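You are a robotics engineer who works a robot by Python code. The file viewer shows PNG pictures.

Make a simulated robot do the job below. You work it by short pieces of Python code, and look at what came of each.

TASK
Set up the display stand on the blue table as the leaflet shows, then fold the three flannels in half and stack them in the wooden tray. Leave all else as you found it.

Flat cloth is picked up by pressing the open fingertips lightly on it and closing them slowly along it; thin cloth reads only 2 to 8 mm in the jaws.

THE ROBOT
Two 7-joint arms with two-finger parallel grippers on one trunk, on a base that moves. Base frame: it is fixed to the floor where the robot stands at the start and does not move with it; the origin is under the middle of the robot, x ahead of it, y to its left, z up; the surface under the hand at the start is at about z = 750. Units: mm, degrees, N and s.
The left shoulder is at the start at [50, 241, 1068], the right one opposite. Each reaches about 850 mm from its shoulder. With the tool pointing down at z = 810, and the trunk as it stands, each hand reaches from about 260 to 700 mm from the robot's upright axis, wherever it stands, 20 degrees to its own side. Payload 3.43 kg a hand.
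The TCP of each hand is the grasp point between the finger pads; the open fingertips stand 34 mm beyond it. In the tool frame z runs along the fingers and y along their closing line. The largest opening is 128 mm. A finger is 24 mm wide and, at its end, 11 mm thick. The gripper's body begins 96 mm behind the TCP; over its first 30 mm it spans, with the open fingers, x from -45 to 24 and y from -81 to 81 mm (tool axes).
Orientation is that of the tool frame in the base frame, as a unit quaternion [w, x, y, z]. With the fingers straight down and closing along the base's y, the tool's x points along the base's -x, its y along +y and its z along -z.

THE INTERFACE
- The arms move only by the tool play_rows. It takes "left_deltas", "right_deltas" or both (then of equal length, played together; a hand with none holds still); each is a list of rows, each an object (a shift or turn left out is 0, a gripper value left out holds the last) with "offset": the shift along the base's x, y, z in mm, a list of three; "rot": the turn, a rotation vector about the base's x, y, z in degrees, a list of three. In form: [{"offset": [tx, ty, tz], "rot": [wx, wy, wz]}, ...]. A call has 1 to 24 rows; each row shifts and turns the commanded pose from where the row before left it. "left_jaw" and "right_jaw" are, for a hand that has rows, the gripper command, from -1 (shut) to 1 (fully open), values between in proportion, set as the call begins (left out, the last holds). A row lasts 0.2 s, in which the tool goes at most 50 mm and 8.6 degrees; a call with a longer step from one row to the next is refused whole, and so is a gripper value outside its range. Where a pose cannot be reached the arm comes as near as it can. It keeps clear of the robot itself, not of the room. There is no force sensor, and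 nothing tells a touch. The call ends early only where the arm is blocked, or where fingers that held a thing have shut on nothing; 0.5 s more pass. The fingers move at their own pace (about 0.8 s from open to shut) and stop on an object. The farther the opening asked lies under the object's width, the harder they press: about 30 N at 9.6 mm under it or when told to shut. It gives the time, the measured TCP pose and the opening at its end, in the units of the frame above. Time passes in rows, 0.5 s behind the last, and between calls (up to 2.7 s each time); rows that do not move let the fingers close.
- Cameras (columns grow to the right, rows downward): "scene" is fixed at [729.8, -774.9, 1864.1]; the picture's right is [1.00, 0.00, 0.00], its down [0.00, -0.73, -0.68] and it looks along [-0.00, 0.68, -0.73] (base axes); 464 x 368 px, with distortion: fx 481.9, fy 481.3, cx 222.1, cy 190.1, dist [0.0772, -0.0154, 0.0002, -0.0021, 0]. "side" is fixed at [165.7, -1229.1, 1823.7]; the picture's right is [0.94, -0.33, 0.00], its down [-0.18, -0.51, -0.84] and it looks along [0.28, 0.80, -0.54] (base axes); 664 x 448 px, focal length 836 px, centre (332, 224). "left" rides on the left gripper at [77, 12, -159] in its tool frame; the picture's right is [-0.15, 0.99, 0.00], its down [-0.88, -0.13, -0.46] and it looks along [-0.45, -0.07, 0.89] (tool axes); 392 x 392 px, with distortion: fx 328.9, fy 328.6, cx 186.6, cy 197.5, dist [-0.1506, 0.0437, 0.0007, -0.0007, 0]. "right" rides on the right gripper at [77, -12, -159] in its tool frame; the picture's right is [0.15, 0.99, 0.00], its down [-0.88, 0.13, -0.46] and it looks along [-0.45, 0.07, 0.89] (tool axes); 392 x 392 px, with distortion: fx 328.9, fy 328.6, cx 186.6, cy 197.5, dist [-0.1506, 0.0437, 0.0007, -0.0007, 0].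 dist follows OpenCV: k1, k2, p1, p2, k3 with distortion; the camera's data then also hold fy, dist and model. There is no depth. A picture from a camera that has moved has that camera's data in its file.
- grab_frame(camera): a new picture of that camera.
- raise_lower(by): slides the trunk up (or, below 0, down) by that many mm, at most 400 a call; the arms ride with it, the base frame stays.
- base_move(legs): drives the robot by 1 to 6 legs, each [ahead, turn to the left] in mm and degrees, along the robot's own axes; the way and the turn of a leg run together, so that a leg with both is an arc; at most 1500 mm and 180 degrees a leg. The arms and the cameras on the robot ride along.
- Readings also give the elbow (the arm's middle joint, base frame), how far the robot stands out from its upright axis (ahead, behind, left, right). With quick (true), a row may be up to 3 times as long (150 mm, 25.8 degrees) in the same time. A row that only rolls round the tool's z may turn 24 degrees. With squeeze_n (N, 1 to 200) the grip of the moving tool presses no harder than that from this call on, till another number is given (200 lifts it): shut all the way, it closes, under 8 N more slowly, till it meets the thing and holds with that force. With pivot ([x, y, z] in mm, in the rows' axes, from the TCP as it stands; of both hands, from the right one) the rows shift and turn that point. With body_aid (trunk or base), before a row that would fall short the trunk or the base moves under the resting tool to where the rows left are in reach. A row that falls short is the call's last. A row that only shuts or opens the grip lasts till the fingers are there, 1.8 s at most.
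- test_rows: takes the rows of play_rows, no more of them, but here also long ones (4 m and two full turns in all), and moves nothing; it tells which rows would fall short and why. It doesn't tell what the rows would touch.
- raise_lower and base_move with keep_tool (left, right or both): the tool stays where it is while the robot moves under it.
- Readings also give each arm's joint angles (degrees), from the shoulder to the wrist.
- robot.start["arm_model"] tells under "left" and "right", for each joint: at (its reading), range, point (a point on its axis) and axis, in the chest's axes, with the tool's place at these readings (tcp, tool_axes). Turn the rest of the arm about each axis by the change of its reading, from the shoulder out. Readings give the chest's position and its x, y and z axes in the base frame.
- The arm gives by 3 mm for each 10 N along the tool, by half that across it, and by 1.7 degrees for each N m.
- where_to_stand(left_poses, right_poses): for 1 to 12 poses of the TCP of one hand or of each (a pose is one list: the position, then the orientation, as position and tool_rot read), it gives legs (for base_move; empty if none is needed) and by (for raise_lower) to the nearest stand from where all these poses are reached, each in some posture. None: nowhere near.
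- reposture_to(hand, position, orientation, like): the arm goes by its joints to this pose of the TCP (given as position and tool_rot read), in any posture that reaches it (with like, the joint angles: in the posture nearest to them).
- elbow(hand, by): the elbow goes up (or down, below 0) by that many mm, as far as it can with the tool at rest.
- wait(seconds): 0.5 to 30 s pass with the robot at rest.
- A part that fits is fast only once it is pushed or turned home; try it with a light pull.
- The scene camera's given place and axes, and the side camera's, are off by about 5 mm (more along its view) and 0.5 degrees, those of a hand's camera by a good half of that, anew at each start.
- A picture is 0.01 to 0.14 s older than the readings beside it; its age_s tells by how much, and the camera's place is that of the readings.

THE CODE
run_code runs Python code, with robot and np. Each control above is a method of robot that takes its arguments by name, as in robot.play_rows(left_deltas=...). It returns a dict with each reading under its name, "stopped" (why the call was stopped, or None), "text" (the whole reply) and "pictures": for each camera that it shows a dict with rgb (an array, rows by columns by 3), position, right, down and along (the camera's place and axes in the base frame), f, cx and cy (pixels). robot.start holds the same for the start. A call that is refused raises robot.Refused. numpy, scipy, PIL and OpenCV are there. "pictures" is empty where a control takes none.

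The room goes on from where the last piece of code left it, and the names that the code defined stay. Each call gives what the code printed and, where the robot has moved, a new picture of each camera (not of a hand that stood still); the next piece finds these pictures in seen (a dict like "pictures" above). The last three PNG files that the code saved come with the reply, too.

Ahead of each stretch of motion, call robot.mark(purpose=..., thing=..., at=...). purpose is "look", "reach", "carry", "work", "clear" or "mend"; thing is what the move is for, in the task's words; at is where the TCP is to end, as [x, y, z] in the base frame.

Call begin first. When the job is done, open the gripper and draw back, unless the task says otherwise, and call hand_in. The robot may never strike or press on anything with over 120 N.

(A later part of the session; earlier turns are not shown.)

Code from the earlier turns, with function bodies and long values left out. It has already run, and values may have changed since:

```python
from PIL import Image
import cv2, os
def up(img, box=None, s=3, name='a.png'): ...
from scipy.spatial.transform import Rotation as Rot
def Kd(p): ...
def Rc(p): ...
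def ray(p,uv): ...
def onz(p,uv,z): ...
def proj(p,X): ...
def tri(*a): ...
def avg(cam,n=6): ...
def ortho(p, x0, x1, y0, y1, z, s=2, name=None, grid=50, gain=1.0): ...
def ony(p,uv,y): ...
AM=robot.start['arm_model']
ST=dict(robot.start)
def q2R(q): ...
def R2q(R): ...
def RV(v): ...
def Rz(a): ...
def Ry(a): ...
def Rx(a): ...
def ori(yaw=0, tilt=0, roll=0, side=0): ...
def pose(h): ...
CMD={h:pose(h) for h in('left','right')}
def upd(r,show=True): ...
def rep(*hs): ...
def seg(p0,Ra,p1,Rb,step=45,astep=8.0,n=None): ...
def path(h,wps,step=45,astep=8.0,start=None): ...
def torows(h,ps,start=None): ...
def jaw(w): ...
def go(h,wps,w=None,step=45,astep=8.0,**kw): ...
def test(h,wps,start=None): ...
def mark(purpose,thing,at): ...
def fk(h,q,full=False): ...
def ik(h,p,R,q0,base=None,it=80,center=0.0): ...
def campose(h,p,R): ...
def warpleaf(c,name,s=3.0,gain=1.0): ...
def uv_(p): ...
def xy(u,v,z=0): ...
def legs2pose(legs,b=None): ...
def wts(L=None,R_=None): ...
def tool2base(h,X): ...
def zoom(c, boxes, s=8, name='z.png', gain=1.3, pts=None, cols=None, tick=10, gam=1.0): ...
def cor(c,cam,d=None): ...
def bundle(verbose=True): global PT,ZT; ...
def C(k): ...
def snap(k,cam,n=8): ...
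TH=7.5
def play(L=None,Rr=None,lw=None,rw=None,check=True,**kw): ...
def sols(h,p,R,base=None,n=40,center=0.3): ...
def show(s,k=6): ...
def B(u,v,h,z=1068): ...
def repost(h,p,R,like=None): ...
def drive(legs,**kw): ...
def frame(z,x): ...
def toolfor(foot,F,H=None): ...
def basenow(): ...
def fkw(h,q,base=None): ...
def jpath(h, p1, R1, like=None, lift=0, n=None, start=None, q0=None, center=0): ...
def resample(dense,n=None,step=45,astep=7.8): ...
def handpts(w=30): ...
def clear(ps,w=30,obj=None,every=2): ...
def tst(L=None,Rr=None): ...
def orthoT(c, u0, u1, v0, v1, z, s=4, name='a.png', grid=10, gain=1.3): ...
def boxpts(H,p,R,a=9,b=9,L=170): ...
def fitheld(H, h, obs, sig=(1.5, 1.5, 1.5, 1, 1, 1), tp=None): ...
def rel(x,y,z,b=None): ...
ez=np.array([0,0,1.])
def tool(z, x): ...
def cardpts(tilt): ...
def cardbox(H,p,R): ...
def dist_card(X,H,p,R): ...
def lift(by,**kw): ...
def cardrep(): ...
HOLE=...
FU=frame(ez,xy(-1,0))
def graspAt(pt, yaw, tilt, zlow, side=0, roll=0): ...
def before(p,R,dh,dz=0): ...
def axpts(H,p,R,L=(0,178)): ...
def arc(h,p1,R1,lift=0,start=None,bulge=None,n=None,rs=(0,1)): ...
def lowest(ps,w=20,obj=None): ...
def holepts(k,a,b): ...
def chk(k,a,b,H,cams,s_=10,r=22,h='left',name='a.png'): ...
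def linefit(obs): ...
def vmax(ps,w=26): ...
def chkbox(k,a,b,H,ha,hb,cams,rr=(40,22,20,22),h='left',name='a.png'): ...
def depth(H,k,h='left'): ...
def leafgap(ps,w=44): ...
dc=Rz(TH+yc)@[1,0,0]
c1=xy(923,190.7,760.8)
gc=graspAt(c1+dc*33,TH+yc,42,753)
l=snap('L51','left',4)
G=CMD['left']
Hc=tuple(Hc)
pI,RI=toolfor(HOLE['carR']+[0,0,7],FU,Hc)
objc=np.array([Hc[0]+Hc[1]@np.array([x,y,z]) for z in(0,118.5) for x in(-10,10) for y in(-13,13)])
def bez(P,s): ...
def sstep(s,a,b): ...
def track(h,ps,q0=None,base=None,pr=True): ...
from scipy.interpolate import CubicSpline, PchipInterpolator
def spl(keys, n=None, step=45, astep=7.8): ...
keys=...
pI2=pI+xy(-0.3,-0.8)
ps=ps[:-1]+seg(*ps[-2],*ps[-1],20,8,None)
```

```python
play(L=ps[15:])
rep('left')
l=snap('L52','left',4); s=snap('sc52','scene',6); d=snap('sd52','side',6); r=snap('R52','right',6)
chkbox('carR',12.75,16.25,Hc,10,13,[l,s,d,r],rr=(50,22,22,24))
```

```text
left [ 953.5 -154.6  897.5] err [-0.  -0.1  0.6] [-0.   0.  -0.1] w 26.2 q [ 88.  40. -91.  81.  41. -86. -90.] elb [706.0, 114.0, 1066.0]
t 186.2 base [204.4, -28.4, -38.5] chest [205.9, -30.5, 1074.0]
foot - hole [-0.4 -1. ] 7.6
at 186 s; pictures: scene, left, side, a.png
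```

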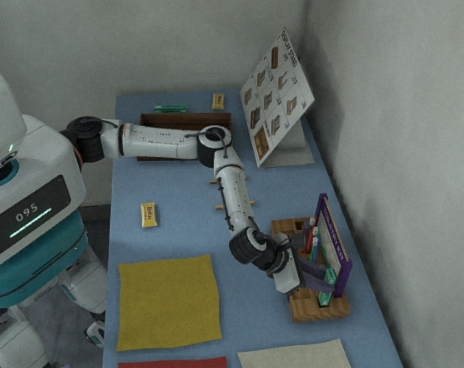

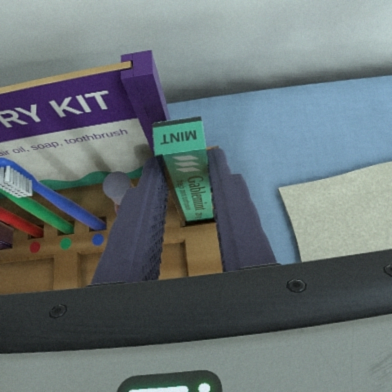

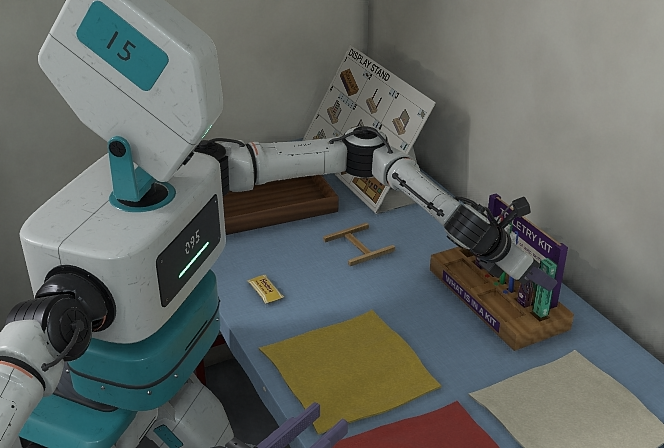

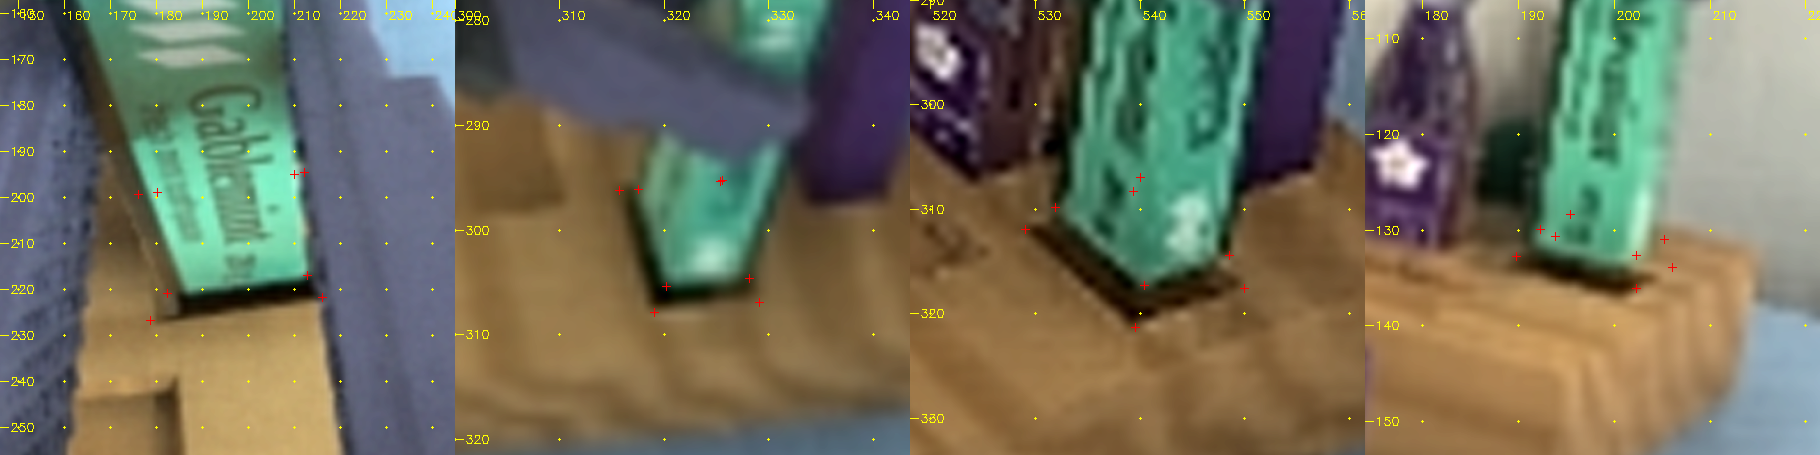

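```python
p,R=CMD['left']
go('left',[(p-[0,0,15],R,15),(p-[0,0,35.5],R,11)])
rep('left')
l=snap('L53','left',4); s=snap('sc53','scene',6); d=snap('sd53','side',6); r=snap('R53','right',6)
chkbox('carR',12.75,16.25,Hc,10,13,[l,s,d,r],rr=(70,32,36,36))
```

```text
left [ 953.2 -154.4  861.8] err [-0.3  0.1  0.4] [-0.1 -0.2 -0. ] w 26.2 q [ 85.  40. -92.  80.  38. -84. -88.] elb [705.0, 113.0, 1050.0]
t 187.2 base [204.4, -28.4, -38.5] chest [206.0, -30.5, 1074.0]
foot - hole [-0.4 -0.8] -28.1
at 187 s; pictures: scene, left, side, a.png
```

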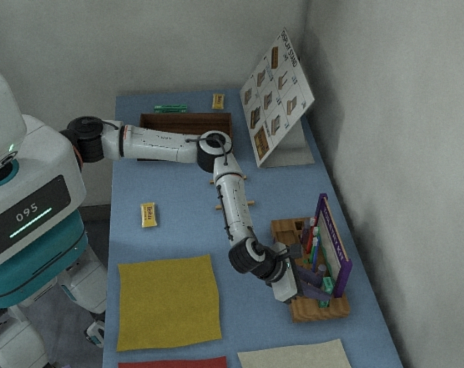

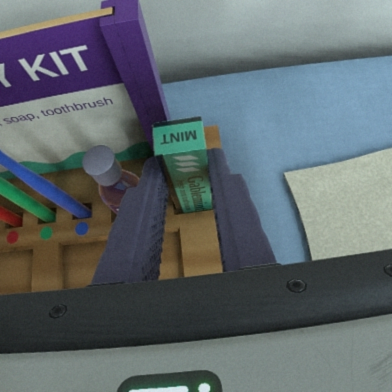

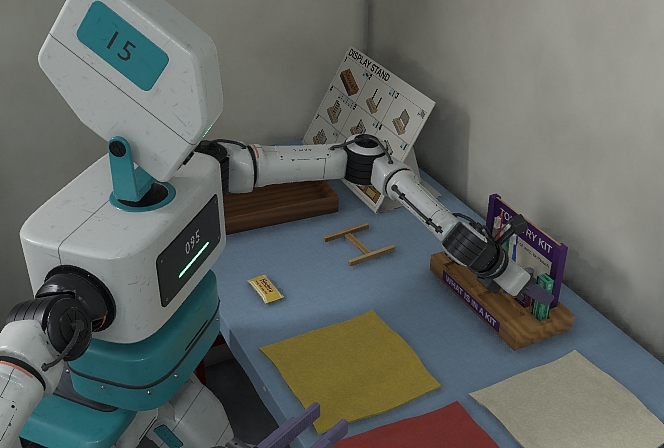

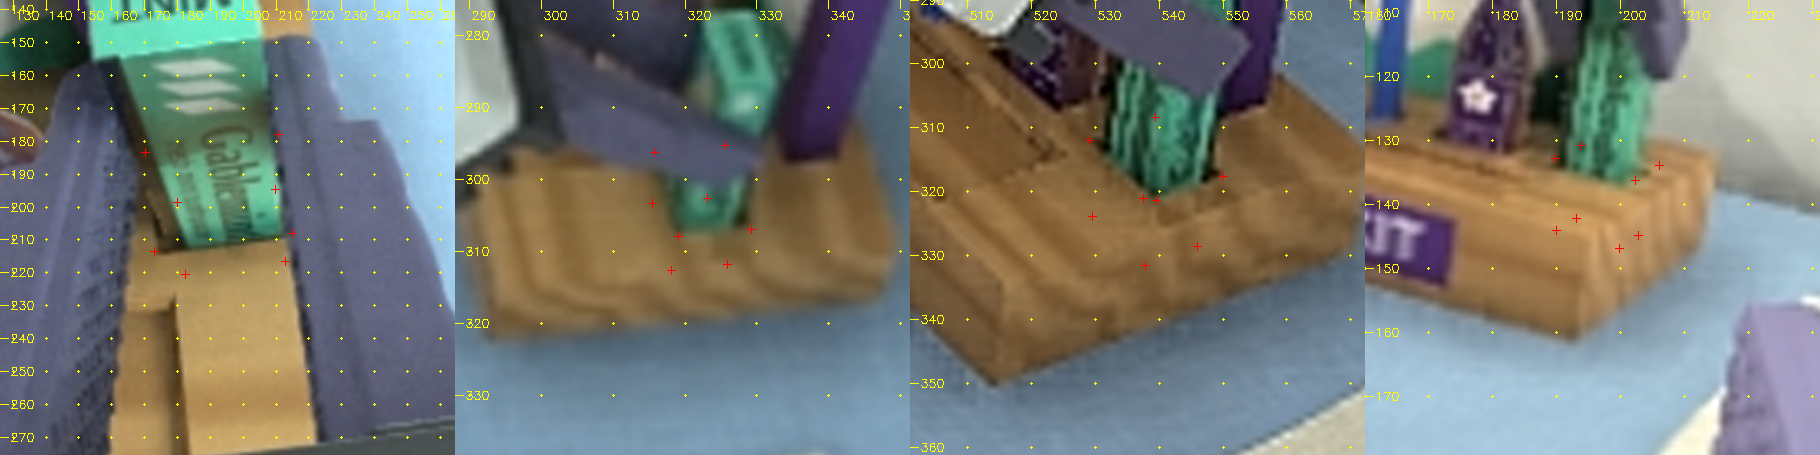

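```python
print(AM['left']['range'], AM['right']['range'])
print(ST['stands out'])
c2=xy(550,585,760.8); y2=-3
for hd in (-25,-15,-5):
    b=B(200,-56,hd,1074); print('== heading',hd)
    for nm,(p,R) in [('pick r0',graspAt(c2+xy(33,0),TH+y2,42,753)),('pick r180',graspAt(c2+xy(33,0),TH+y2,42,753,0,180)),
                     ('ins r180',(pI+HOLE['carL']-HOLE['carR']-[0,0,35],ori(TH,48,180))),('ins r0',(pI+HOLE['carL']-HOLE['carR']-[0,0,35],ori(TH,48,0))),
                     ('soap2 r0',graspAt(xy(788,620),TH-7,33,753)),('soap2 r180',graspAt(xy(788,620),TH-7,33,753,0,180)),
                     ('soap1 r0',graspAt(xy(521,87),TH+2,30,753)),('pocketR r0',graspAt(xy(903,-215),TH,30,792))]:
        s_=[x for x in sols('left',p,R,b,n=16)]
        print(nm); show([x for x in s_ if x[0][5]<0][:2]+[x for x in s_ if x[0][5]>0][:1])
c=C('sc50'); zoom(c,[(145,95,230,125),(130,195,170,235)],12,'a.png',1.5)
```

```text
[[-66.0, 170.0], [-23.0, 147.0], [-147.0, 147.0], [2.0, 144.0], [-164.0, 164.0], [-115.0, 115.0], [-172.0, 172.0]] [[-66.0, 170.0], [-23.0, 147.0], [-147.0, 147.0], [2.0, 144.0], [-164.0, 164.0], [-115.0, 115.0], [-172.0, 172.0]]
[700.0, 280.0, 490.0, 610.0]
== heading -25
pick r0
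   [ 125.   69.   93.   87.  -75.  -86. -140.] marg 29 elb [ 487.  446. 1126.]
   [-39.  26.  96.  87.  74. -86. -52.] marg 27 elb [208. 385. 867.]
   [132.  69.  89.  87. 102.  83.  40.] marg 32 elb [ 479.  448. 1136.]
pick r180
   [ -20.  112. -106.   87.  -88.  -72.   38.] marg 35 elb [ 441.  457. 1171.]
   [129.  69.  91.  87. -76. -84.  40.] marg 31 elb [ 483.  447. 1131.]
   [ 130.   69.   90.   87.  103.   84. -140.] marg 31 elb [ 482.  448. 1133.]
ins r180
   [  68.   46.  -69.   95.   30.  -79. -108.] marg 36 elb [594. 321. 995.]
   [  91.   47. -101.   95. -139.   70.   86.] marg 25 elb [ 604.  323. 1073.]
ins r0
   [ 75.  47. -79.  95.  34. -77.  77.] marg 38 elb [ 598.  325. 1019.]
   [ 56.  41. -51.  95.  22. -84.  63.] marg 31 elb [583. 305. 948.]
   [ -62.  146.   37.   95. -126.   51.  -75.] marg 1 elb [ 604.  270. 1185.]
soap2 r0
   [-17.  66.  62.  39.  68. -76. -54.] marg 37 elb [392. 470. 968.]
   [ 73.  63. 110.  39. -55. -80. -91.] marg 35 elb [ 523.  422. 1031.]
   [ -25.   68.   60.   39. -102.   72.  127.] marg 37 elb [383. 476. 980.]
soap2 r180
   [-11.  65.  65.  39.  60. -79. 125.] marg 36 elb [400. 465. 961.]
   [ 79.  64. 112.  39. -63. -78.  88.] marg 35 elb [ 522.  424. 1043.]
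   [-27.  69.  59.  39. -99.  71. -53.] marg 37 elb [381. 478. 983.]
soap1 r0
pocketR r0
   [ 65.   3. -42.  54.  16. -90.  54.] marg 25 elb [602. 103. 959.]
   [  58.  -20.    7.   54.  148.   86. -151.] marg 3 elb [542.  11. 936.]
== heading -15
pick r0
   [-32.  33.  81.  91.  71. -84. -46.] marg 31 elb [182. 402. 860.]
   [  -7.  120.  -90.   91. -105.  -50. -139.] marg 27 elb [ 339.  476. 1212.]
   [114.  54. 108.  91. 107.  82.  41.] marg 33 elb [ 473.  444. 1137.]
pick r180
   [127.  56. 105.  91. -80. -75.  39.] marg 40 elb [ 449.  453. 1163.]
   [-27.  32.  83.  91.  68. -88. 132.] marg 27 elb [198. 398. 849.]
   [ 127.   56.  105.   91.  100.   75. -141.] marg 31 elb [ 447.  453. 1164.]
ins r180
   [  82.   31.  -87.   83.   37.  -71. -105.] marg 44 elb [ 576.  310. 1034.]
   [  93.   30. -104.   83. -135.   64.   83.] marg 29 elb [ 580.  306. 1083.]
ins r0
   [ 71.  29. -70.  83.  28. -76.  67.] marg 39 elb [568. 303. 988.]
   [ 49.  13. -32.  83.   3. -84.  41.] marg 31 elb [535. 231. 889.]
   [  95.   30. -107.   83. -134.   63.  -95.] marg 30 elb [ 580.  303. 1091.]
soap2 r0
   [ 26.  85. -38.  38. 123. -56. -52.] marg 36 elb [ 359.  504. 1043.]
   [ 12.  73.  11.  38.  86. -67. -49.] marg 36 elb [362. 493. 993.]
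   [ 49.  86. -69.  38. -49.  54. 126.] marg 36 elb [ 362.  504. 1053.]
soap2 r180
   [ 23.  63.  34.  38.  54. -78. 127.] marg 36 elb [389. 473. 959.]
   [ 70.  49.  94.  38. -41. -82.  97.] marg 33 elb [ 495.  425. 1009.]
   [ 10.  78.  -2.  38. -79.  62. -49.] marg 36 elb [ 357.  500. 1013.]
soap1 r0
pocketR r0
   [ 81. -12. -71.  26.  44. -73.  55.] marg 11 elb [ 570.   82. 1035.]
   [ 77. -14. -51.  26.  23. -75.  50.] marg 9 elb [ 564.   74. 1019.]
   [  88.  -11.  -99.   26. -108.   67. -121.] marg 12 elb [ 573.   84. 1059.]
== heading -5
pick r0
   [-25.  40.  64.  92.  71. -79. -40.] marg 36 elb [148. 423. 866.]
   [ 112.   41.  117.   92.  -73.  -77. -137.] marg 30 elb [ 446.  438. 1149.]
   [ -25.   40.   64.   92. -109.   79.  140.] marg 32 elb [147. 424. 867.]
pick r180
   [-19.  38.  65.  92.  66. -84. 138.] marg 31 elb [168. 415. 850.]
   [113.  41. 117.  92. -74. -76.  43.] marg 30 elb [ 442.  440. 1154.]
   [ -31.   43.   63.   92. -104.   74.  -39.] marg 35 elb [131. 431. 884.]
ins r180
   [  82.   15.  -88.   68.   39.  -66. -110.] marg 38 elb [ 545.  285. 1034.]
   [  92.   13. -105.   68. -130.   59.   78.] marg 34 elb [ 548.  280. 1081.]
ins r0
   [ 79.  14. -81.  68.  35. -68.  66.] marg 37 elb [ 542.  283. 1017.]
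   [ 67.  10. -61.  68.  21. -74.  55.] marg 33 elb [531. 264. 964.]
   [  94.   13. -108.   68. -129.   57. -101.] marg 35 elb [ 549.  278. 1090.]
soap2 r0
   [ 52.  60. -16.  28.  72. -69. -51.] marg 26 elb [370. 486. 993.]
   [ 59.  65. -45.  28.  95. -63. -50.] marg 26 elb [ 362.  495. 1012.]
   [ 63.  67. -59.  28. -75.  61. 129.] marg 26 elb [ 361.  497. 1021.]
soap2 r180
   [ 74.  41.  86.  28. -40. -76. 104.] marg 26 elb [ 450.  439. 1014.]
   [ 57.  65. -40.  28. -89.  64. -50.] marg 26 elb [ 363.  494. 1009.]
soap1 r0
pocketR r0
at 187 s; pictures: none, as the robot has not moved
```

```python
def wrap(ps,q0,b,h='left'):
    o=track(h,ps,q0,b,False); return o[-1][0],max(x[1] for x in o),min(x[2] for x in o),o
q0=np.array(ST['left_joint angles'])
p0,R0_=CMD['left']; pr=p0-R0_[:,2]*70+[0,0,25]
qa,e,m,_=wrap(seg(p0,R0_,pr,R0_,20,8,None),q0,basenow()); print(qa.round(),e,m)
def rotb(p,R,d): 
    c=np.array([basenow()[0],basenow()[1],0]); return c+Rz(d)@(p-c),Rz(d)@R
for hd in (-5,0,10):
    b=B(200,-56,hd,1074); d=hd+46; pa,Ra=rotb(pr,R0_,d); print('== heading',hd,'start uv',uv_(pa).round(),pa[2].round())
    for t in (0,15,30,42):
        for rl,rl2 in ((0,180),(180,0),(180,360),(0,-180)):
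            g=graspAt(c2+xy(33,0),TH+y2,t,753,0,rl)
            k=[(0,pa,TH+d,48,180),(0.85,g[0]-g[1][:,2]*60+[0,0,30],TH+y2,t,rl),(1,g[0],TH+y2,t,rl)]
            P1=spl(k); q1,e1,m1,_=wrap(P1,qa,b)
            Hx=(g[1].T@(c2+xy(118.5,0)-g[0]), g[1].T@frame(-xy(1,0),ez)); pi_,Ri_=toolfor(HOLE['carL']-[0,0,28],FU,Hx)
            k=[(0,g[0],TH+y2,t,rl),(0.12,g[0]+[0,0,100],TH+y2,t,rl),(0.85,pi_+xy(-80,20,70),TH,90-t,rl2),(1,pi_,TH,90-t,rl2)]
            P2=spl(k); q2,e2,m2,_=wrap(P2,q1,b)
            if max(e1,e2)<8: print(t,rl,rl2,'|',len(P1),q1.round(),round(e1,1),round(m1),'|',len(P2),q2.round(),round(e2,1),round(m2))
```

```text
[ 95.  40. -95.  91.  46. -94. -84.] 5.429959962425187e-13 20.72008800904152
== heading -5 start uv [853. 218.] 933.0
0 0 180 | 22 [ 60.  93. -72.  73.  95. -79. -18.] 0.0 17 | 31 [ 53.  13. -73.  71. -40. -59. -83.] 0.0 2
15 0 180 | 22 [ 64. 103. -82.  83. 104. -59. -21.] 0.0 22 | 30 [ 64.  17. -82.  77. -10. -64. -91.] 0.0 3
30 0 180 | 22 [  84.  113. -102.   90.  108.  -45.  -30.] 0.0 20 | 29 [ 78.  17. -90.  76.  20. -64. -98.] 0.0 4
42 0 180 | 22 [ 100.  122. -114.   92.  111.  -39.  -41.] 0.0 13 | 28 [  85.   14.  -92.   68.   42.  -64. -108.] 0.0 5
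== heading 0 start uv [826. 274.] 933.0
0 0 180 | 21 [ 73.  84. -80.  70.  91. -82. -17.] 0.0 16 | 31 [ 56.   7. -78.  63. -39. -56. -80.] 0.0 6
15 0 180 | 21 [ 61.  95. -75.  81. 100. -63. -19.] 0.0 22 | 30 [ 66.   9. -84.  70. -10. -60. -91.] 0.0 7
30 0 180 | 21 [ 74. 105. -94.  89. 109. -43. -28.] 0.0 22 | 29 [  78.    9.  -91.   68.   21.  -61. -100.] 0.0 8
42 0 180 | 22 [  92.  112. -111.   92.  117.  -34.  -41.] 0.0 17 | 28 [  85.    6.  -92.   60.   43.  -61. -112.] 0.0 9
== heading 10 start uv [759. 377.] 933.0
0 0 180 | 20 [ 81.  66. -86.  60.  89. -84. -19.] 0.0 18 | 31 [ 60.  -9. -83.  46. -41. -48. -73.] 0.0 14
15 0 180 | 20 [ 69.  77. -74.  74.  91. -70. -18.] 0.0 23 | 30 [ 68.  -6. -87.  54.  -9. -51. -91.] 0.0 16
30 0 180 | 21 [ 60.  88. -74.  84. 102. -48. -23.] 0.0 22 | 29 [  78.   -8.  -91.   51.   23.  -52. -106.] 0.0 15
42 0 180 | 21 [ 67.  94. -90.  88. 119. -30. -38.] 0.0 22 | 28 [  84.  -14.  -91.   38.   48.  -53. -124.] 0.0 9
at 187 s; pictures: none, as the robot has not moved
```

```python
print(uv_(basenow()), uv_(ST['robot x, y, heading']))
qs=np.array([60,65,-45,30,95,-63,-50.])
for hd in (-8,-4,0):
    b=B(*uv_(ST['robot x, y, heading']),hd,1074); print('== heading',hd)
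    for t in (28,35,42):
        g=graspAt(xy(788,620),TH-7,t,753); q,e,m,el=ik('left',*g,qs,b,center=0.05); print(' soap2',t,q.round(),round(e,1),round(m))
    for t in (15,20,25):
        for nm,pt,z in(('soap1',xy(521,87),753),('pockR',xy(903,-215),792)):
            g=graspAt(pt,TH,t,z); s_=sols('right',*g,b,n=12); print(' R',nm,t); show(s_,2)
```

```text
[200.25659258 -57.12746387] [198.94438581 -54.83658775]
== heading -8
 soap2 28 [ 62.  65. -44.  22.  88. -68. -51.] 0.0 20
 soap2 35 [ 44.  72. -35.  35. 100. -61. -49.] 0.0 33
 soap2 42 [ 26.  75. -24.  42. 111. -53. -53.] 0.0 40
 R soap1 15
   [ 85. -22. -98.  89.  71. -88. 104.] marg 1 elb [ 533. -140. 1049.]
 R pockR 15
 R soap1 20
   [ 75. -22. -93.  92.  57. -98. 104.] marg 1 elb [ 524. -140. 1000.]
 R pockR 20
 R soap1 25
 R pockR 25
   [ 83.   1. -77.  36.  64. -69.  28.] marg 24 elb [ 561. -259. 1039.]
   [  88.    2.  -95.   36. -100.   64. -150.] marg 22 elb [ 563. -261. 1063.]
== heading -4
 soap2 28 [ 74.  54. -44.   8.  80. -68. -57.] 2.0 6
 soap2 35 [ 56.  64. -39.  30.  93. -62. -50.] 0.0 28
 soap2 42 [ 41.  68. -30.  39. 102. -56. -52.] 0.0 37
 R soap1 15
   [  65.  -18.  -84.   92.   51. -106.   97.] marg 5 elb [ 525. -137.  954.]
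   [ 87. -18. -98.  92.  72. -87. 108.] marg 5 elb [ 549. -134. 1055.]
 R pockR 15
 R soap1 20
   [  69.  -18.  -89.   95.   50. -104.  103.] marg 5 elb [ 530. -135.  969.]
   [  93.  -21. -103.   95. -107.   83.  -66.] marg 2 elb [ 544. -122. 1085.]
 R pockR 20
   [ 84.   4. -77.  33.  67. -74.  25.] marg 27 elb [ 578. -248. 1045.]
   [ 76.  -1. -43.  33.  35. -81.  19.] marg 22 elb [ 571. -228. 1011.]
 R soap1 25
   [  85.  -21. -100.   97.   62.  -93.  115.] marg 2 elb [ 543. -122. 1046.]
 R pockR 25
   [ 73.   7. -55.  47.  43. -79.  28.] marg 30 elb [ 570. -268.  996.]
== heading 0
 soap2 28 [ 80.  46. -41.   3.  73. -67. -60.] 41.3 1
 soap2 35 [ 65.  56. -43.  21.  88. -63. -54.] 0.0 19
 soap2 42 [ 52.  61. -35.  33.  96. -57. -53.] 0.0 31
 R soap1 15
   [ 86. -14. -98.  95.  72. -89. 110.] marg 9 elb [ 565. -128. 1051.]
   [  94.  -16. -103.   95. -102.   81.  -67.] marg 7 elb [ 563. -121. 1089.]
 R pockR 15
   [ 81.   4. -58.  28.  53. -82.  20.] marg 26 elb [ 592. -225. 1036.]
   [ 76.  -2. -25.  28.  20. -87.  13.] marg 21 elb [ 585. -202. 1015.]
 R soap1 20
   [  88.  -16. -100.   97.   68.  -89.  115.] marg 7 elb [ 562. -120. 1059.]
   [  94.  -17. -104.   97. -106.   83.  -62.] marg 6 elb [ 558. -113. 1091.]
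 R pockR 20
   [ 80.  13. -69.  45.  60. -78.  30.] marg 36 elb [ 592. -270. 1027.]
   [  90.   14.  -95.   45.  -97.   69. -147.] marg 25 elb [ 596. -276. 1070.]
 R soap1 25
 R pockR 25
   [ 82.  19. -79.  56.  64. -72.  38.] marg 42 elb [ 591. -302. 1034.]
   [  90.   19.  -98.   56. -102.   64. -139.] marg 33 elb [ 593. -303. 1073.]
at 187 s; pictures: none, as the robot has not moved
```

```python
p0,R0_=CMD['left']
cb=np.array([*ST['robot x, y, heading'][:2],0])
def rotc(p,d): return cb+Rz(d)@(np.array(p)-cb)
pm=xy(740,-190,940); print('after turn',uv_(rotc(pm,46)), np.linalg.norm((pm-cb)[:2]))
pm=xy(775,-135,935); print('after turn',uv_(rotc(pm,46)), np.linalg.norm((pm-cb)[:2]))
k=[(0,p0,TH,48,180),(0.3,p0-R0_[:,2]*60+[0,0,5],TH,48,180),(1,pm,TH-18,36,120)]
ps=spl(k); clear(ps,36); track('left',ps); ok=tst(L=ps)
mark('clear','toothpaste carton',pm)
play(L=[CMD['left']]*2,lw=35)
if ok: play(L=ps)
rep('left')
```

```text
after turn [672.02161907 240.47385404] 557.6829974648832
after turn [656.77097302 303.85695742] 581.6066052821456
 0 tcp uv [ 900. -280.] z 892 | hand zmin 861 umax 932 v -360..-198
 2 tcp uv [ 842. -253.] z 922 | hand zmin 888 umax 875 v -336..-165
 4 tcp uv [ 815. -215.] z 930 | hand zmin 891 umax 849 v -297..-119
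 6 tcp uv [ 794. -175.] z 933 | hand zmin 891 umax 831 v -253..-64
 8 tcp uv [ 775. -135.] z 934 | hand zmin 891 umax 815 v -205..-5
0 [ 88.  39. -91.  85.  41. -89. -87.] err 0.0 marg 26 elb [ 704.  113. 1065.]
3 [ 96.  50. -94. 108.  50. -96. -66.] err 0.0 marg 19 elb [ 701.  170. 1096.]
6 [ 99.  63. -92. 123.  57. -94. -47.] err 0.0 marg 21 elb [ 682.  243. 1099.]
8 [ 99.  73. -88. 130.  63. -92. -38.] err 0.0 marg 14 elb [ 658.  291. 1091.]
every row is in reach
left [785.3 -33.  935.3] err [-0.7 -0.3  0.3] [-0.1 -0.2 -0.2] w 35.3 q [ 83.  73. -71. 131.  60. -96. -40.] elb [661.0, 288.0, 1067.0]
t 190.5 base [204.4, -28.4, -38.5] chest [206.0, -30.7, 1073.6]
at 190 s; pictures: scene, right, left, side
```

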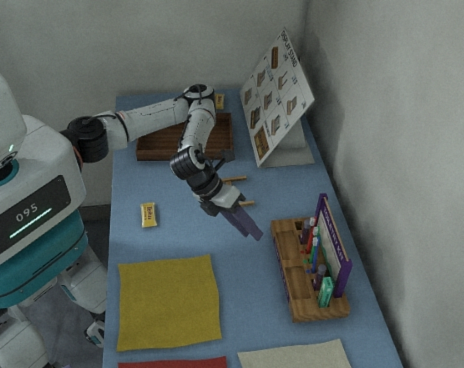

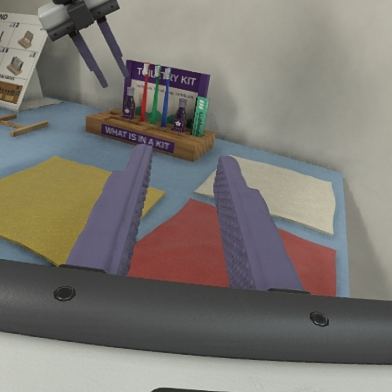

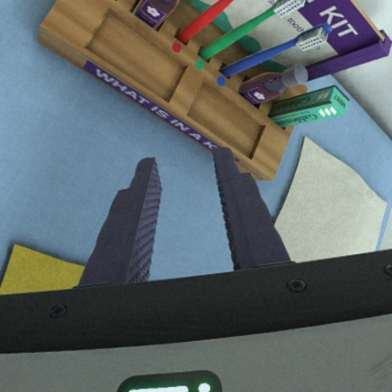

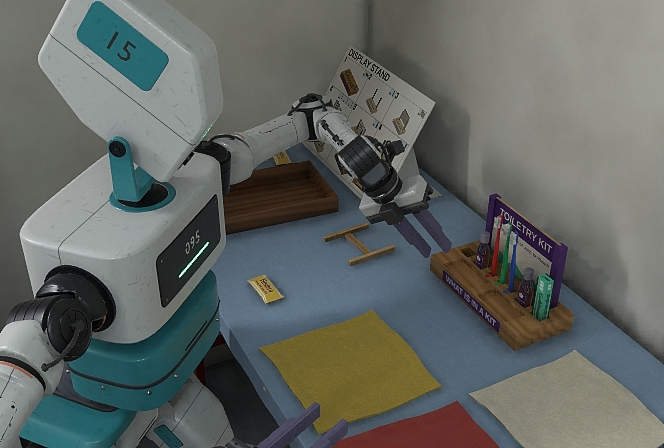

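```python
rep()
if abs(ST['robot x, y, heading'][2]+38.5)<1:
    snap('R54','right',6); snap('L54','left',6)
    mark('reach','toothpaste carton',graspAt(c2+xy(33,0),TH+y2,30,753)[0])
    drive([[0,46]])
rep()
```

```text
left [785.3 -33.  935.3] err [-0.7 -0.3  0.3] [-0.1 -0.2 -0.2] w 35.3 q [ 83.  73. -71. 131.  60. -96. -40.] elb [661.0, 288.0, 1067.0]
right [ 426.1 -423.9  934.9] err [ 0.  -0.3 -0.2] [0. 0. 0.] w 40.2 q [  23.   80.  -45.  118.    2.   37. -114.] elb [-64.0, -511.0, 1017.0]
t 190.5 base [204.4, -28.4, -38.5] chest [206.0, -30.7, 1073.6]
base [207.2, -30.5, 6.8] uv [201. -57.] rel -0.7 chest [206.0, -30.6, 1073.6] out [500.0, 280.0, 600.0, 610.0]
left [612.2 382.9 935.4] err [0. 0. 0.] [0. 0. 0.] w 35.3 q [ 83.  73. -71. 131.  60. -96. -40.] elb [296.0, 517.0, 1067.0]
right [ 641.1 -147.9  935.1] err [0. 0. 0.] [0. 0. 0.] w 40.2 q [  23.   80.  -45.  118.    2.   37. -114.] elb [362.0, -559.0, 1017.0]
t 193.0 base [207.2, -30.5, 6.8] chest [206.0, -30.6, 1073.6]
at 193 s; pictures: scene, right, left, side
```

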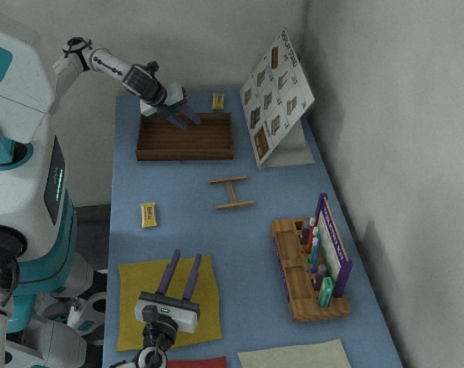

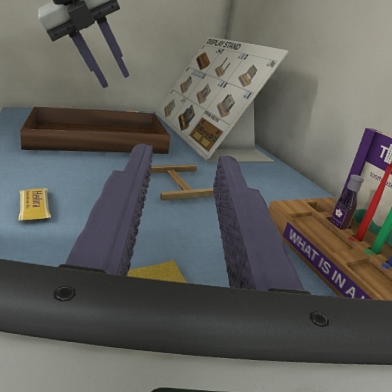

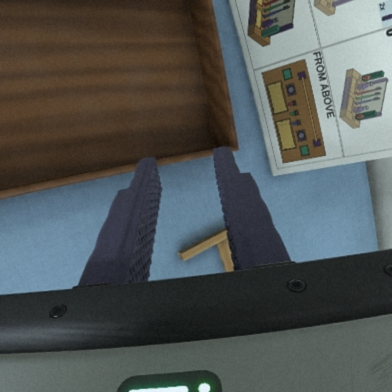

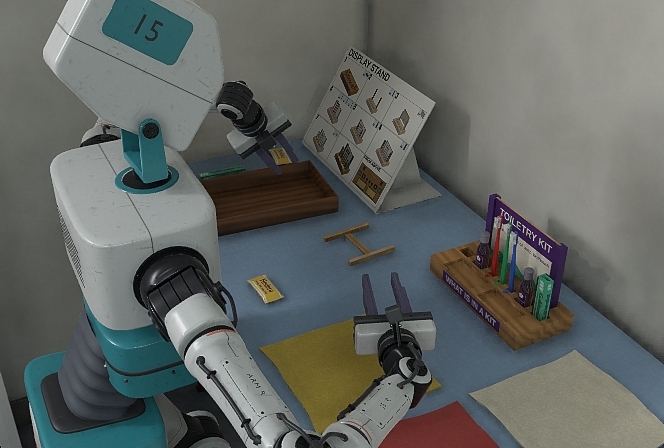

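```python
snap('L55','left',6); snap('R55','right',6); snap('sc55','scene',6); snap('sd55','side',6)
t2=32
g=graspAt(c2+xy(33,0),TH+y2,t2,753); pre=g[0]-g[1][:,2]*55+[0,0,15]
p0,R0_=CMD['left']; print(np.degrees(Rot.from_matrix(R0_@ori(TH+27.3,36,120).T).as_rotvec()))
k=[(0,p0,TH+27.3,36,120),(0.6,xy(575,500,915),TH+9,33,45),(1,pre,TH+y2,t2,0)]
ps=spl(k); clear(ps,44); track('left',ps)
if tst(L=ps):
    play(L=ps,lw=42,squeeze_n=8)
    rep('left')
    l=snap('L56','left',6)
    orthoT(l,520,720,520,660,771.3,6,'a.png')
```

```text
[ 0.17272302 -0.04522362  0.26855237]
 0 tcp uv [645. 327.] z 935 | hand zmin 889 umax 690 v 204..389
 2 tcp uv [623. 379.] z 932 | hand zmin 887 umax 669 v 270..454
 4 tcp uv [602. 429.] z 927 | hand zmin 882 umax 647 v 330..510
 6 tcp uv [584. 474.] z 920 | hand zmin 875 umax 627 v 372..555
 8 tcp uv [569. 516.] z 909 | hand zmin 867 umax 608 v 415..590
10 tcp uv [556. 554.] z 885 | hand zmin 847 umax 590 v 460..636
12 tcp uv [546. 587.] z 849 | hand zmin 815 umax 574 v 506..672
0 [ 82.  82. -70. 132.  63. -91. -38.] err 0.0 marg 12 elb [ 255.  524. 1072.]
3 [ 76. 102. -67. 129.  72. -73. -33.] err 0.0 marg 15 elb [ 151.  515. 1092.]
6 [ 74. 113. -70. 121.  85. -60. -32.] err 0.0 marg 23 elb [  95.  493. 1110.]
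9 [ 75. 117. -77. 109.  97. -55. -31.] err 0.0 marg 30 elb [  78.  484. 1109.]
12 [ 79. 115. -89.  95. 109. -52. -29.] err 0.0 marg 32 elb [  86.  490. 1095.]
every row is in reach
left [464.9 654.  850.1] err [0.1 0.8 0.3] [-0.2  0.1 -0. ] w 42.3 q [ 84. 114. -91.  94. 107. -54. -28.] elb [84.0, 491.0, 1087.0]
t 196.1 base [207.2, -30.5, 6.9] chest [206.0, -30.5, 1074.9]
at 196 s; pictures: scene, right, left, side, a.png
```

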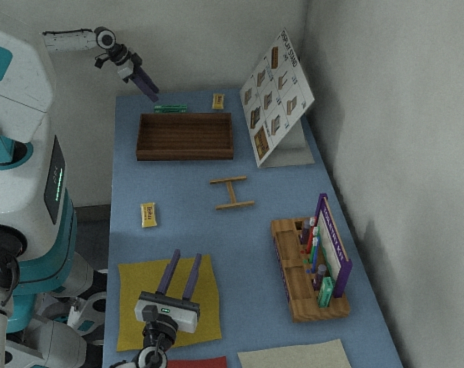

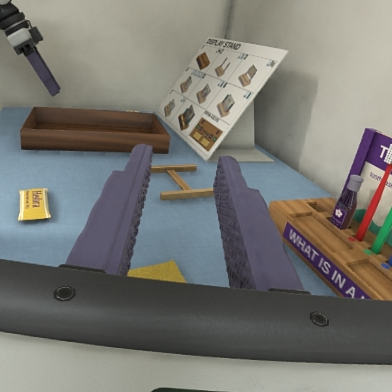

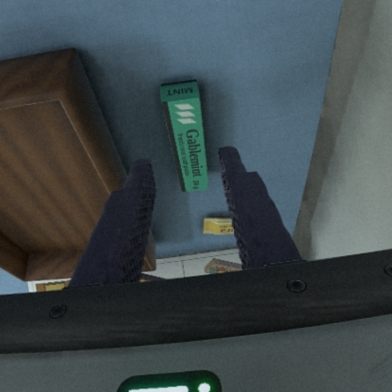

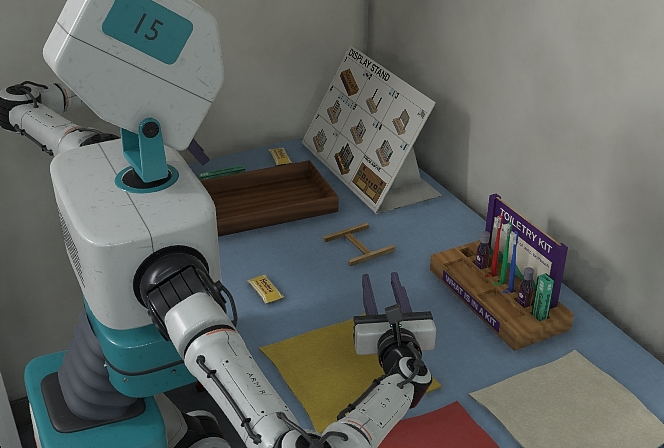

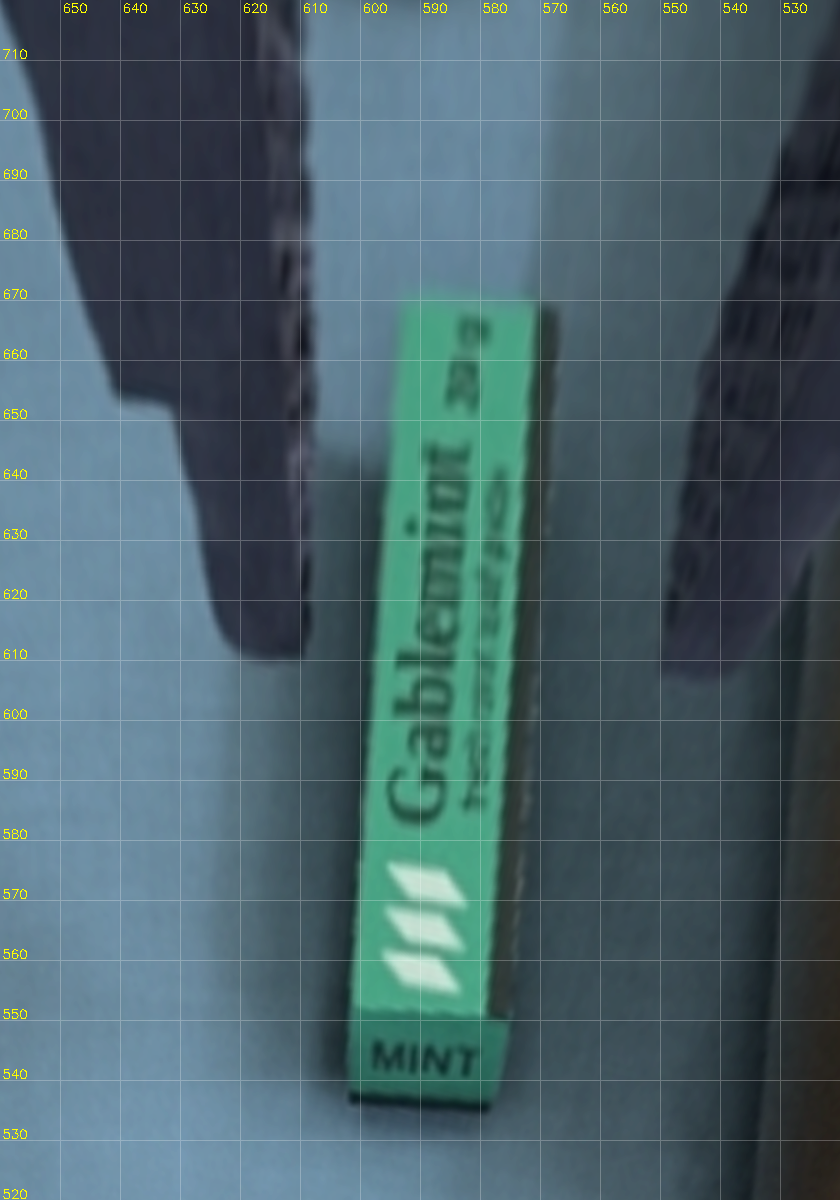

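```python
c2=xy(550.7,588.0,760.8); y2=-4.0; d2=Rz(TH+y2)@[1,0,0]
g=graspAt(c2+d2*33,TH+y2,t2,753)
mark('reach','toothpaste carton',g[0])
go('left',[(g[0]+(pre-g[0])*0.3,g[1],45),(g[0],g[1],22)])
play(L=[CMD['left']]*5,lw=0,squeeze_n=8)
rep('left')
G=CMD['left']
Hc2=[G[1].T@(c2+d2*118.5-G[0]), G[1].T@frame(-d2,ez)]; Hc2[0][1]=0; Hc2=tuple(Hc2)
pI,RI=toolfor(HOLE['carL']+[0,0,7]+xy(-0.3,-0.8),FU,Hc2)
objc=np.array([Hc2[0]+Hc2[1]@np.array([x,y,z]) for z in(0,118.5) for x in(-10,10) for y in(-13,13)])
keys=[(0,G[0],TH+y2,t2,0),(0.1,G[0]+xy(5,-3,70),TH+y2,t2,0),(0.3,xy(660,480,925),TH,40,35),(0.6,xy(780,230,950),TH,52,110),(0.85,xy(860,10,945),TH,58,168),(0.95,pI+xy(-18,2,22),TH,58,180),(1,pI,TH,58,180)]
ps=spl(keys); print(len(ps)); clear(ps,26,objc[[0,7]],2); print(leafgap(ps,26)); track('left',ps); tst(L=ps)
```

```text
left [494.3 657.1 788.1] err [-0.1  0.7 -0.1] [-0.1 -0.1 -0.2] w 26.6 q [  82.  106. -101.   88.  110.  -43.  -32.] elb [121.0, 508.0, 1080.0]
t 199.5 base [207.2, -30.5, 6.9] chest [206.0, -30.5, 1074.9]
26
 0 tcp uv [578. 585.] z 832 | hand zmin 798 umax 606 v 505..672 | obj [[670.0, 566.0, 795.0], [553.0, 600.0, 815.0]]
 2 tcp uv [607. 552.] z 896 | hand zmin 860 umax 639 v 465..639 | obj [[699.0, 525.0, 861.0], [586.0, 571.0, 879.0]]
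 4 tcp uv [643. 505.] z 917 | hand zmin 880 umax 679 v 412..588 | obj [[730.0, 466.0, 883.0], [627.0, 530.0, 904.0]]
 6 tcp uv [673. 458.] z 929 | hand zmin 889 umax 712 v 368..552 | obj [[753.0, 409.0, 892.0], [664.0, 488.0, 919.0]]
 8 tcp uv [699. 410.] z 937 | hand zmin 896 umax 740 v 328..514 | obj [[771.0, 353.0, 894.0], [696.0, 443.0, 932.0]]
10 tcp uv [723. 360.] z 943 | hand zmin 902 umax 764 v 292..467 | obj [[786.0, 299.0, 891.0], [727.0, 393.0, 944.0]]
12 tcp uv [747. 309.] z 947 | hand zmin 908 umax 786 v 253..411 | obj [[801.0, 249.0, 886.0], [755.0, 340.0, 955.0]]
14 tcp uv [769. 256.] z 949 | hand zmin 909 umax 809 v 194..363 | obj [[816.0, 201.0, 879.0], [782.0, 283.0, 964.0]]
16 tcp uv [791. 201.] z 949 | hand zmin 909 umax 831 v 123..307 | obj [[832.0, 155.0, 870.0], [807.0, 222.0, 970.0]]
18 tcp uv [809. 143.] z 949 | hand zmin 910 umax 848 v 55..241 | obj [[846.0, 109.0, 862.0], [827.0, 157.0, 973.0]]
20 tcp uv [827.  84.] z 948 | hand zmin 912 umax 864 v -8..167 | obj [[863.0, 64.0, 856.0], [846.0, 89.0, 975.0]]
22 tcp uv [850.  25.] z 946 | hand zmin 914 umax 886 v -64..109 | obj [[887.0, 21.0, 852.0], [869.0, 21.0, 973.0]]
24 tcp uv [894. -28.] z 923 | hand zmin 895 umax 928 v -109..53 | obj [[932.0, -16.0, 829.0], [912.0, -40.0, 948.0]]
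25 tcp uv [923. -35.] z 890 | hand zmin 863 umax 957 v -115..46 | obj [[961.0, -22.0, 798.0], [941.0, -48.0, 916.0]]
151.24111458633095
0 [ 82. 109. -92.  90. 107. -50. -28.] err 0.0 marg 38 elb [ 113.  503. 1086.]
3 [ 80. 107. -79. 101.  97. -55. -26.] err 0.0 marg 40 elb [ 123.  507. 1090.]
6 [ 77. 101. -73. 110.  85. -52. -29.] err 0.0 marg 34 elb [ 153.  516. 1090.]
9 [ 73.  92. -68. 117.  71. -54. -33.] err 0.0 marg 27 elb [ 198.  524. 1081.]
12 [ 72.  80. -65. 120.  57. -61. -41.] err 0.0 marg 24 elb [ 263.  523. 1061.]
15 [ 75.  65. -68. 119.  46. -69. -53.] err 0.0 marg 25 elb [ 340.  503. 1043.]
18 [ 80.  49. -76. 114.  37. -75. -65.] err 0.0 marg 30 elb [ 414.  461. 1041.]
21 [ 85.  33. -84. 104.  32. -77. -80.] err 0.0 marg 38 elb [ 478.  398. 1054.]
24 [  87.   15.  -91.   81.   31.  -70. -100.] err 0.0 marg 38 elb [ 523.  311. 1059.]
25 [  83.   11.  -91.   71.   28.  -63. -103.] err 0.0 marg 34 elb [ 528.  289. 1039.]
every row is in reach
at 200 s; pictures: scene, left, side
```

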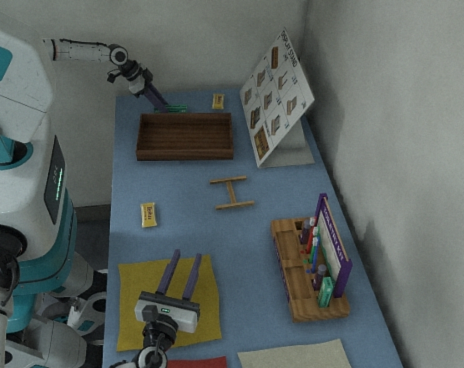

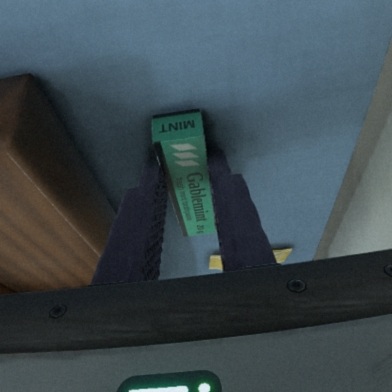

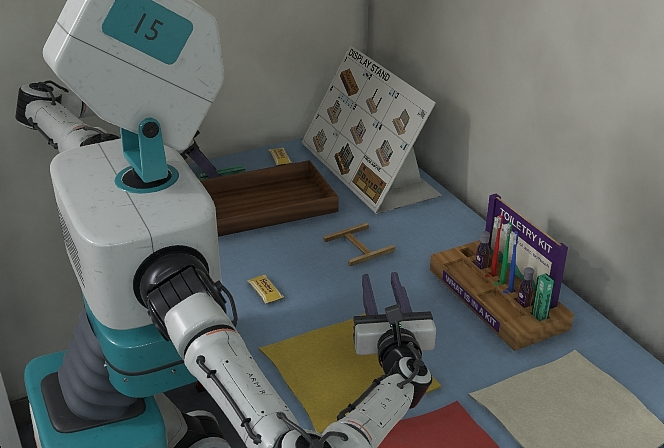

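```python
snap('L57','left',6)
mark('carry','toothpaste carton',pI-[0,0,36])
ps=ps[:-1]+seg(*ps[-2],*ps[-1],25,8,None)
play(L=ps[:14]+ps[14:])
rep('left')
l=snap('L58','left',4); s=snap('sc58','scene',6); d=snap('sd58','side',6); r=snap('R58','right',6)
chkbox('carL',12.75,16.25,Hc2,10,13,[l,s,d,r],rr=(50,22,22,24))
```

```text
left [919.3  86.8 890.7] err [-0.6  0.6 -0.2] [-0.1 -0.2 -0.1] w 26.6 q [  90.   10. -101.   70.   35.  -60.  -96.] elb [528.0, 285.0, 1070.0]
t 205.8 base [207.2, -30.5, 6.9] chest [205.8, -30.4, 1074.6]
foot - hole [-0.6 -0.5] 6.8
at 206 s; pictures: scene, right, left, side, a.png
```

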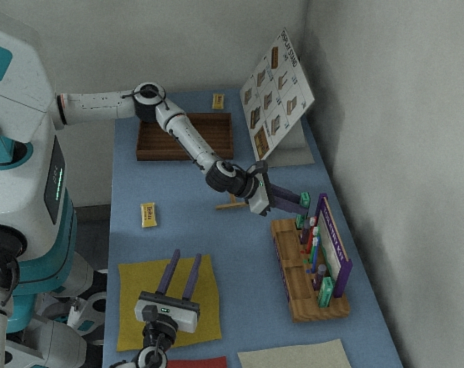

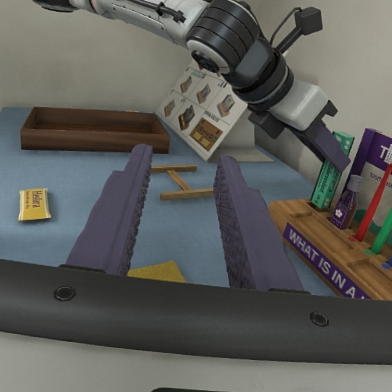

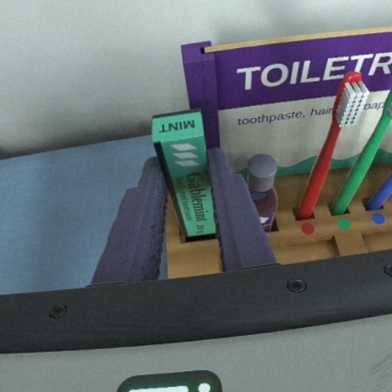

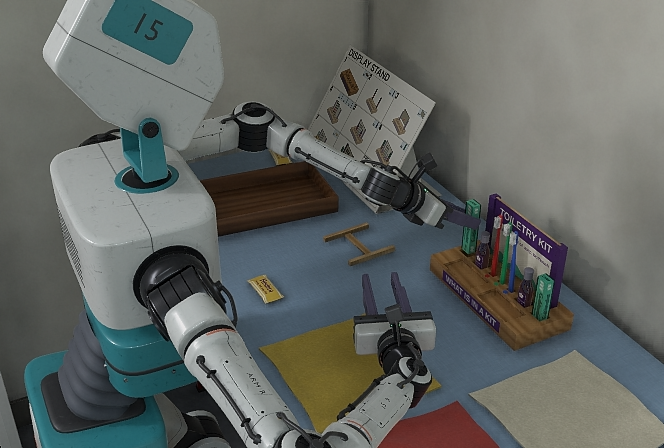

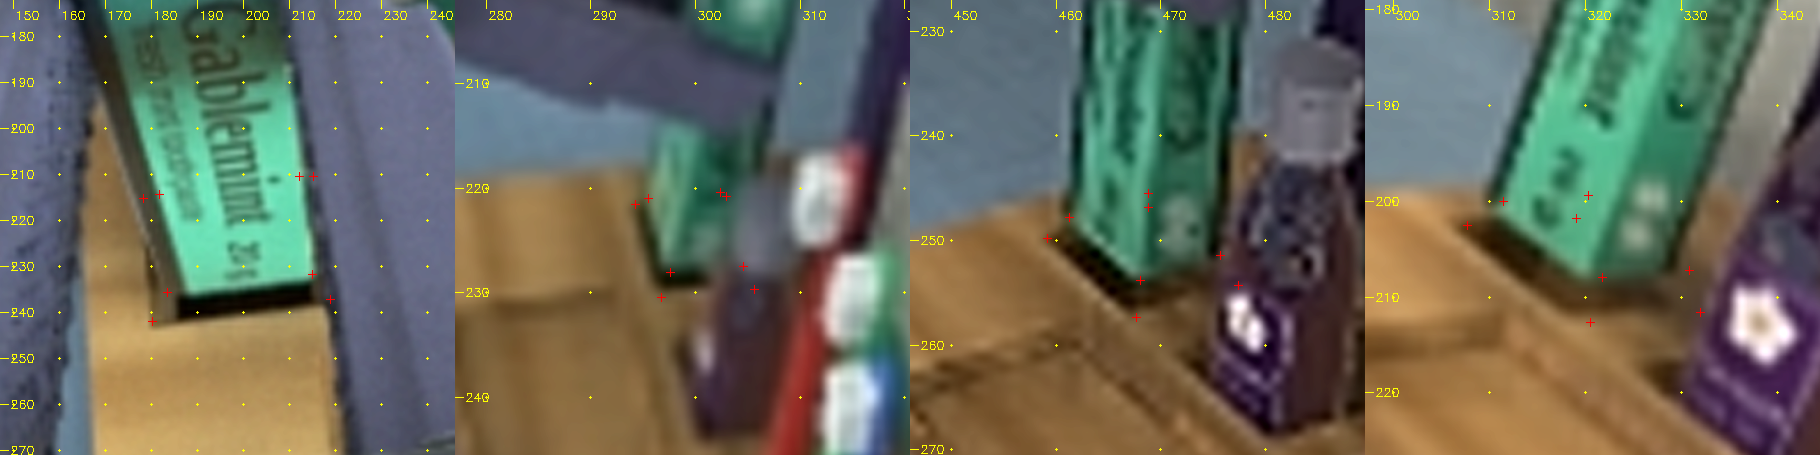

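```python
p,R=CMD['left']
go('left',[(p-[0,0,15],R,15),(p-[0,0,35.5],R,11)])
rep('left')
l=snap('L59','left',4); r=snap('R59','right',6)
print(np.abs(l['rgb'][105:200,150:215].astype(float)-C('L58')['rgb'][105:200,150:215]).mean())
orthoT(r,470,570,20,150,760,7,'a.png')
orthoT(C('L57'),730,850,560,690,760,7,'b.png')
orthoT(C('L56'),730,850,560,690,760,7,'c.png')
```

```text
left [919.7  86.9 855.1] err [-0.2  0.7 -0.3] [-0.2 -0.2 -0. ] w 26.6 q [  87.    8. -104.   68.   32.  -57.  -93.] elb [529.0, 280.0, 1053.0]
t 206.8 base [207.2, -30.5, 6.9] chest [205.9, -30.4, 1072.7]
7.870715249662618
at 207 s; pictures: scene, right, left, side, a.png, b.png, c.png
```

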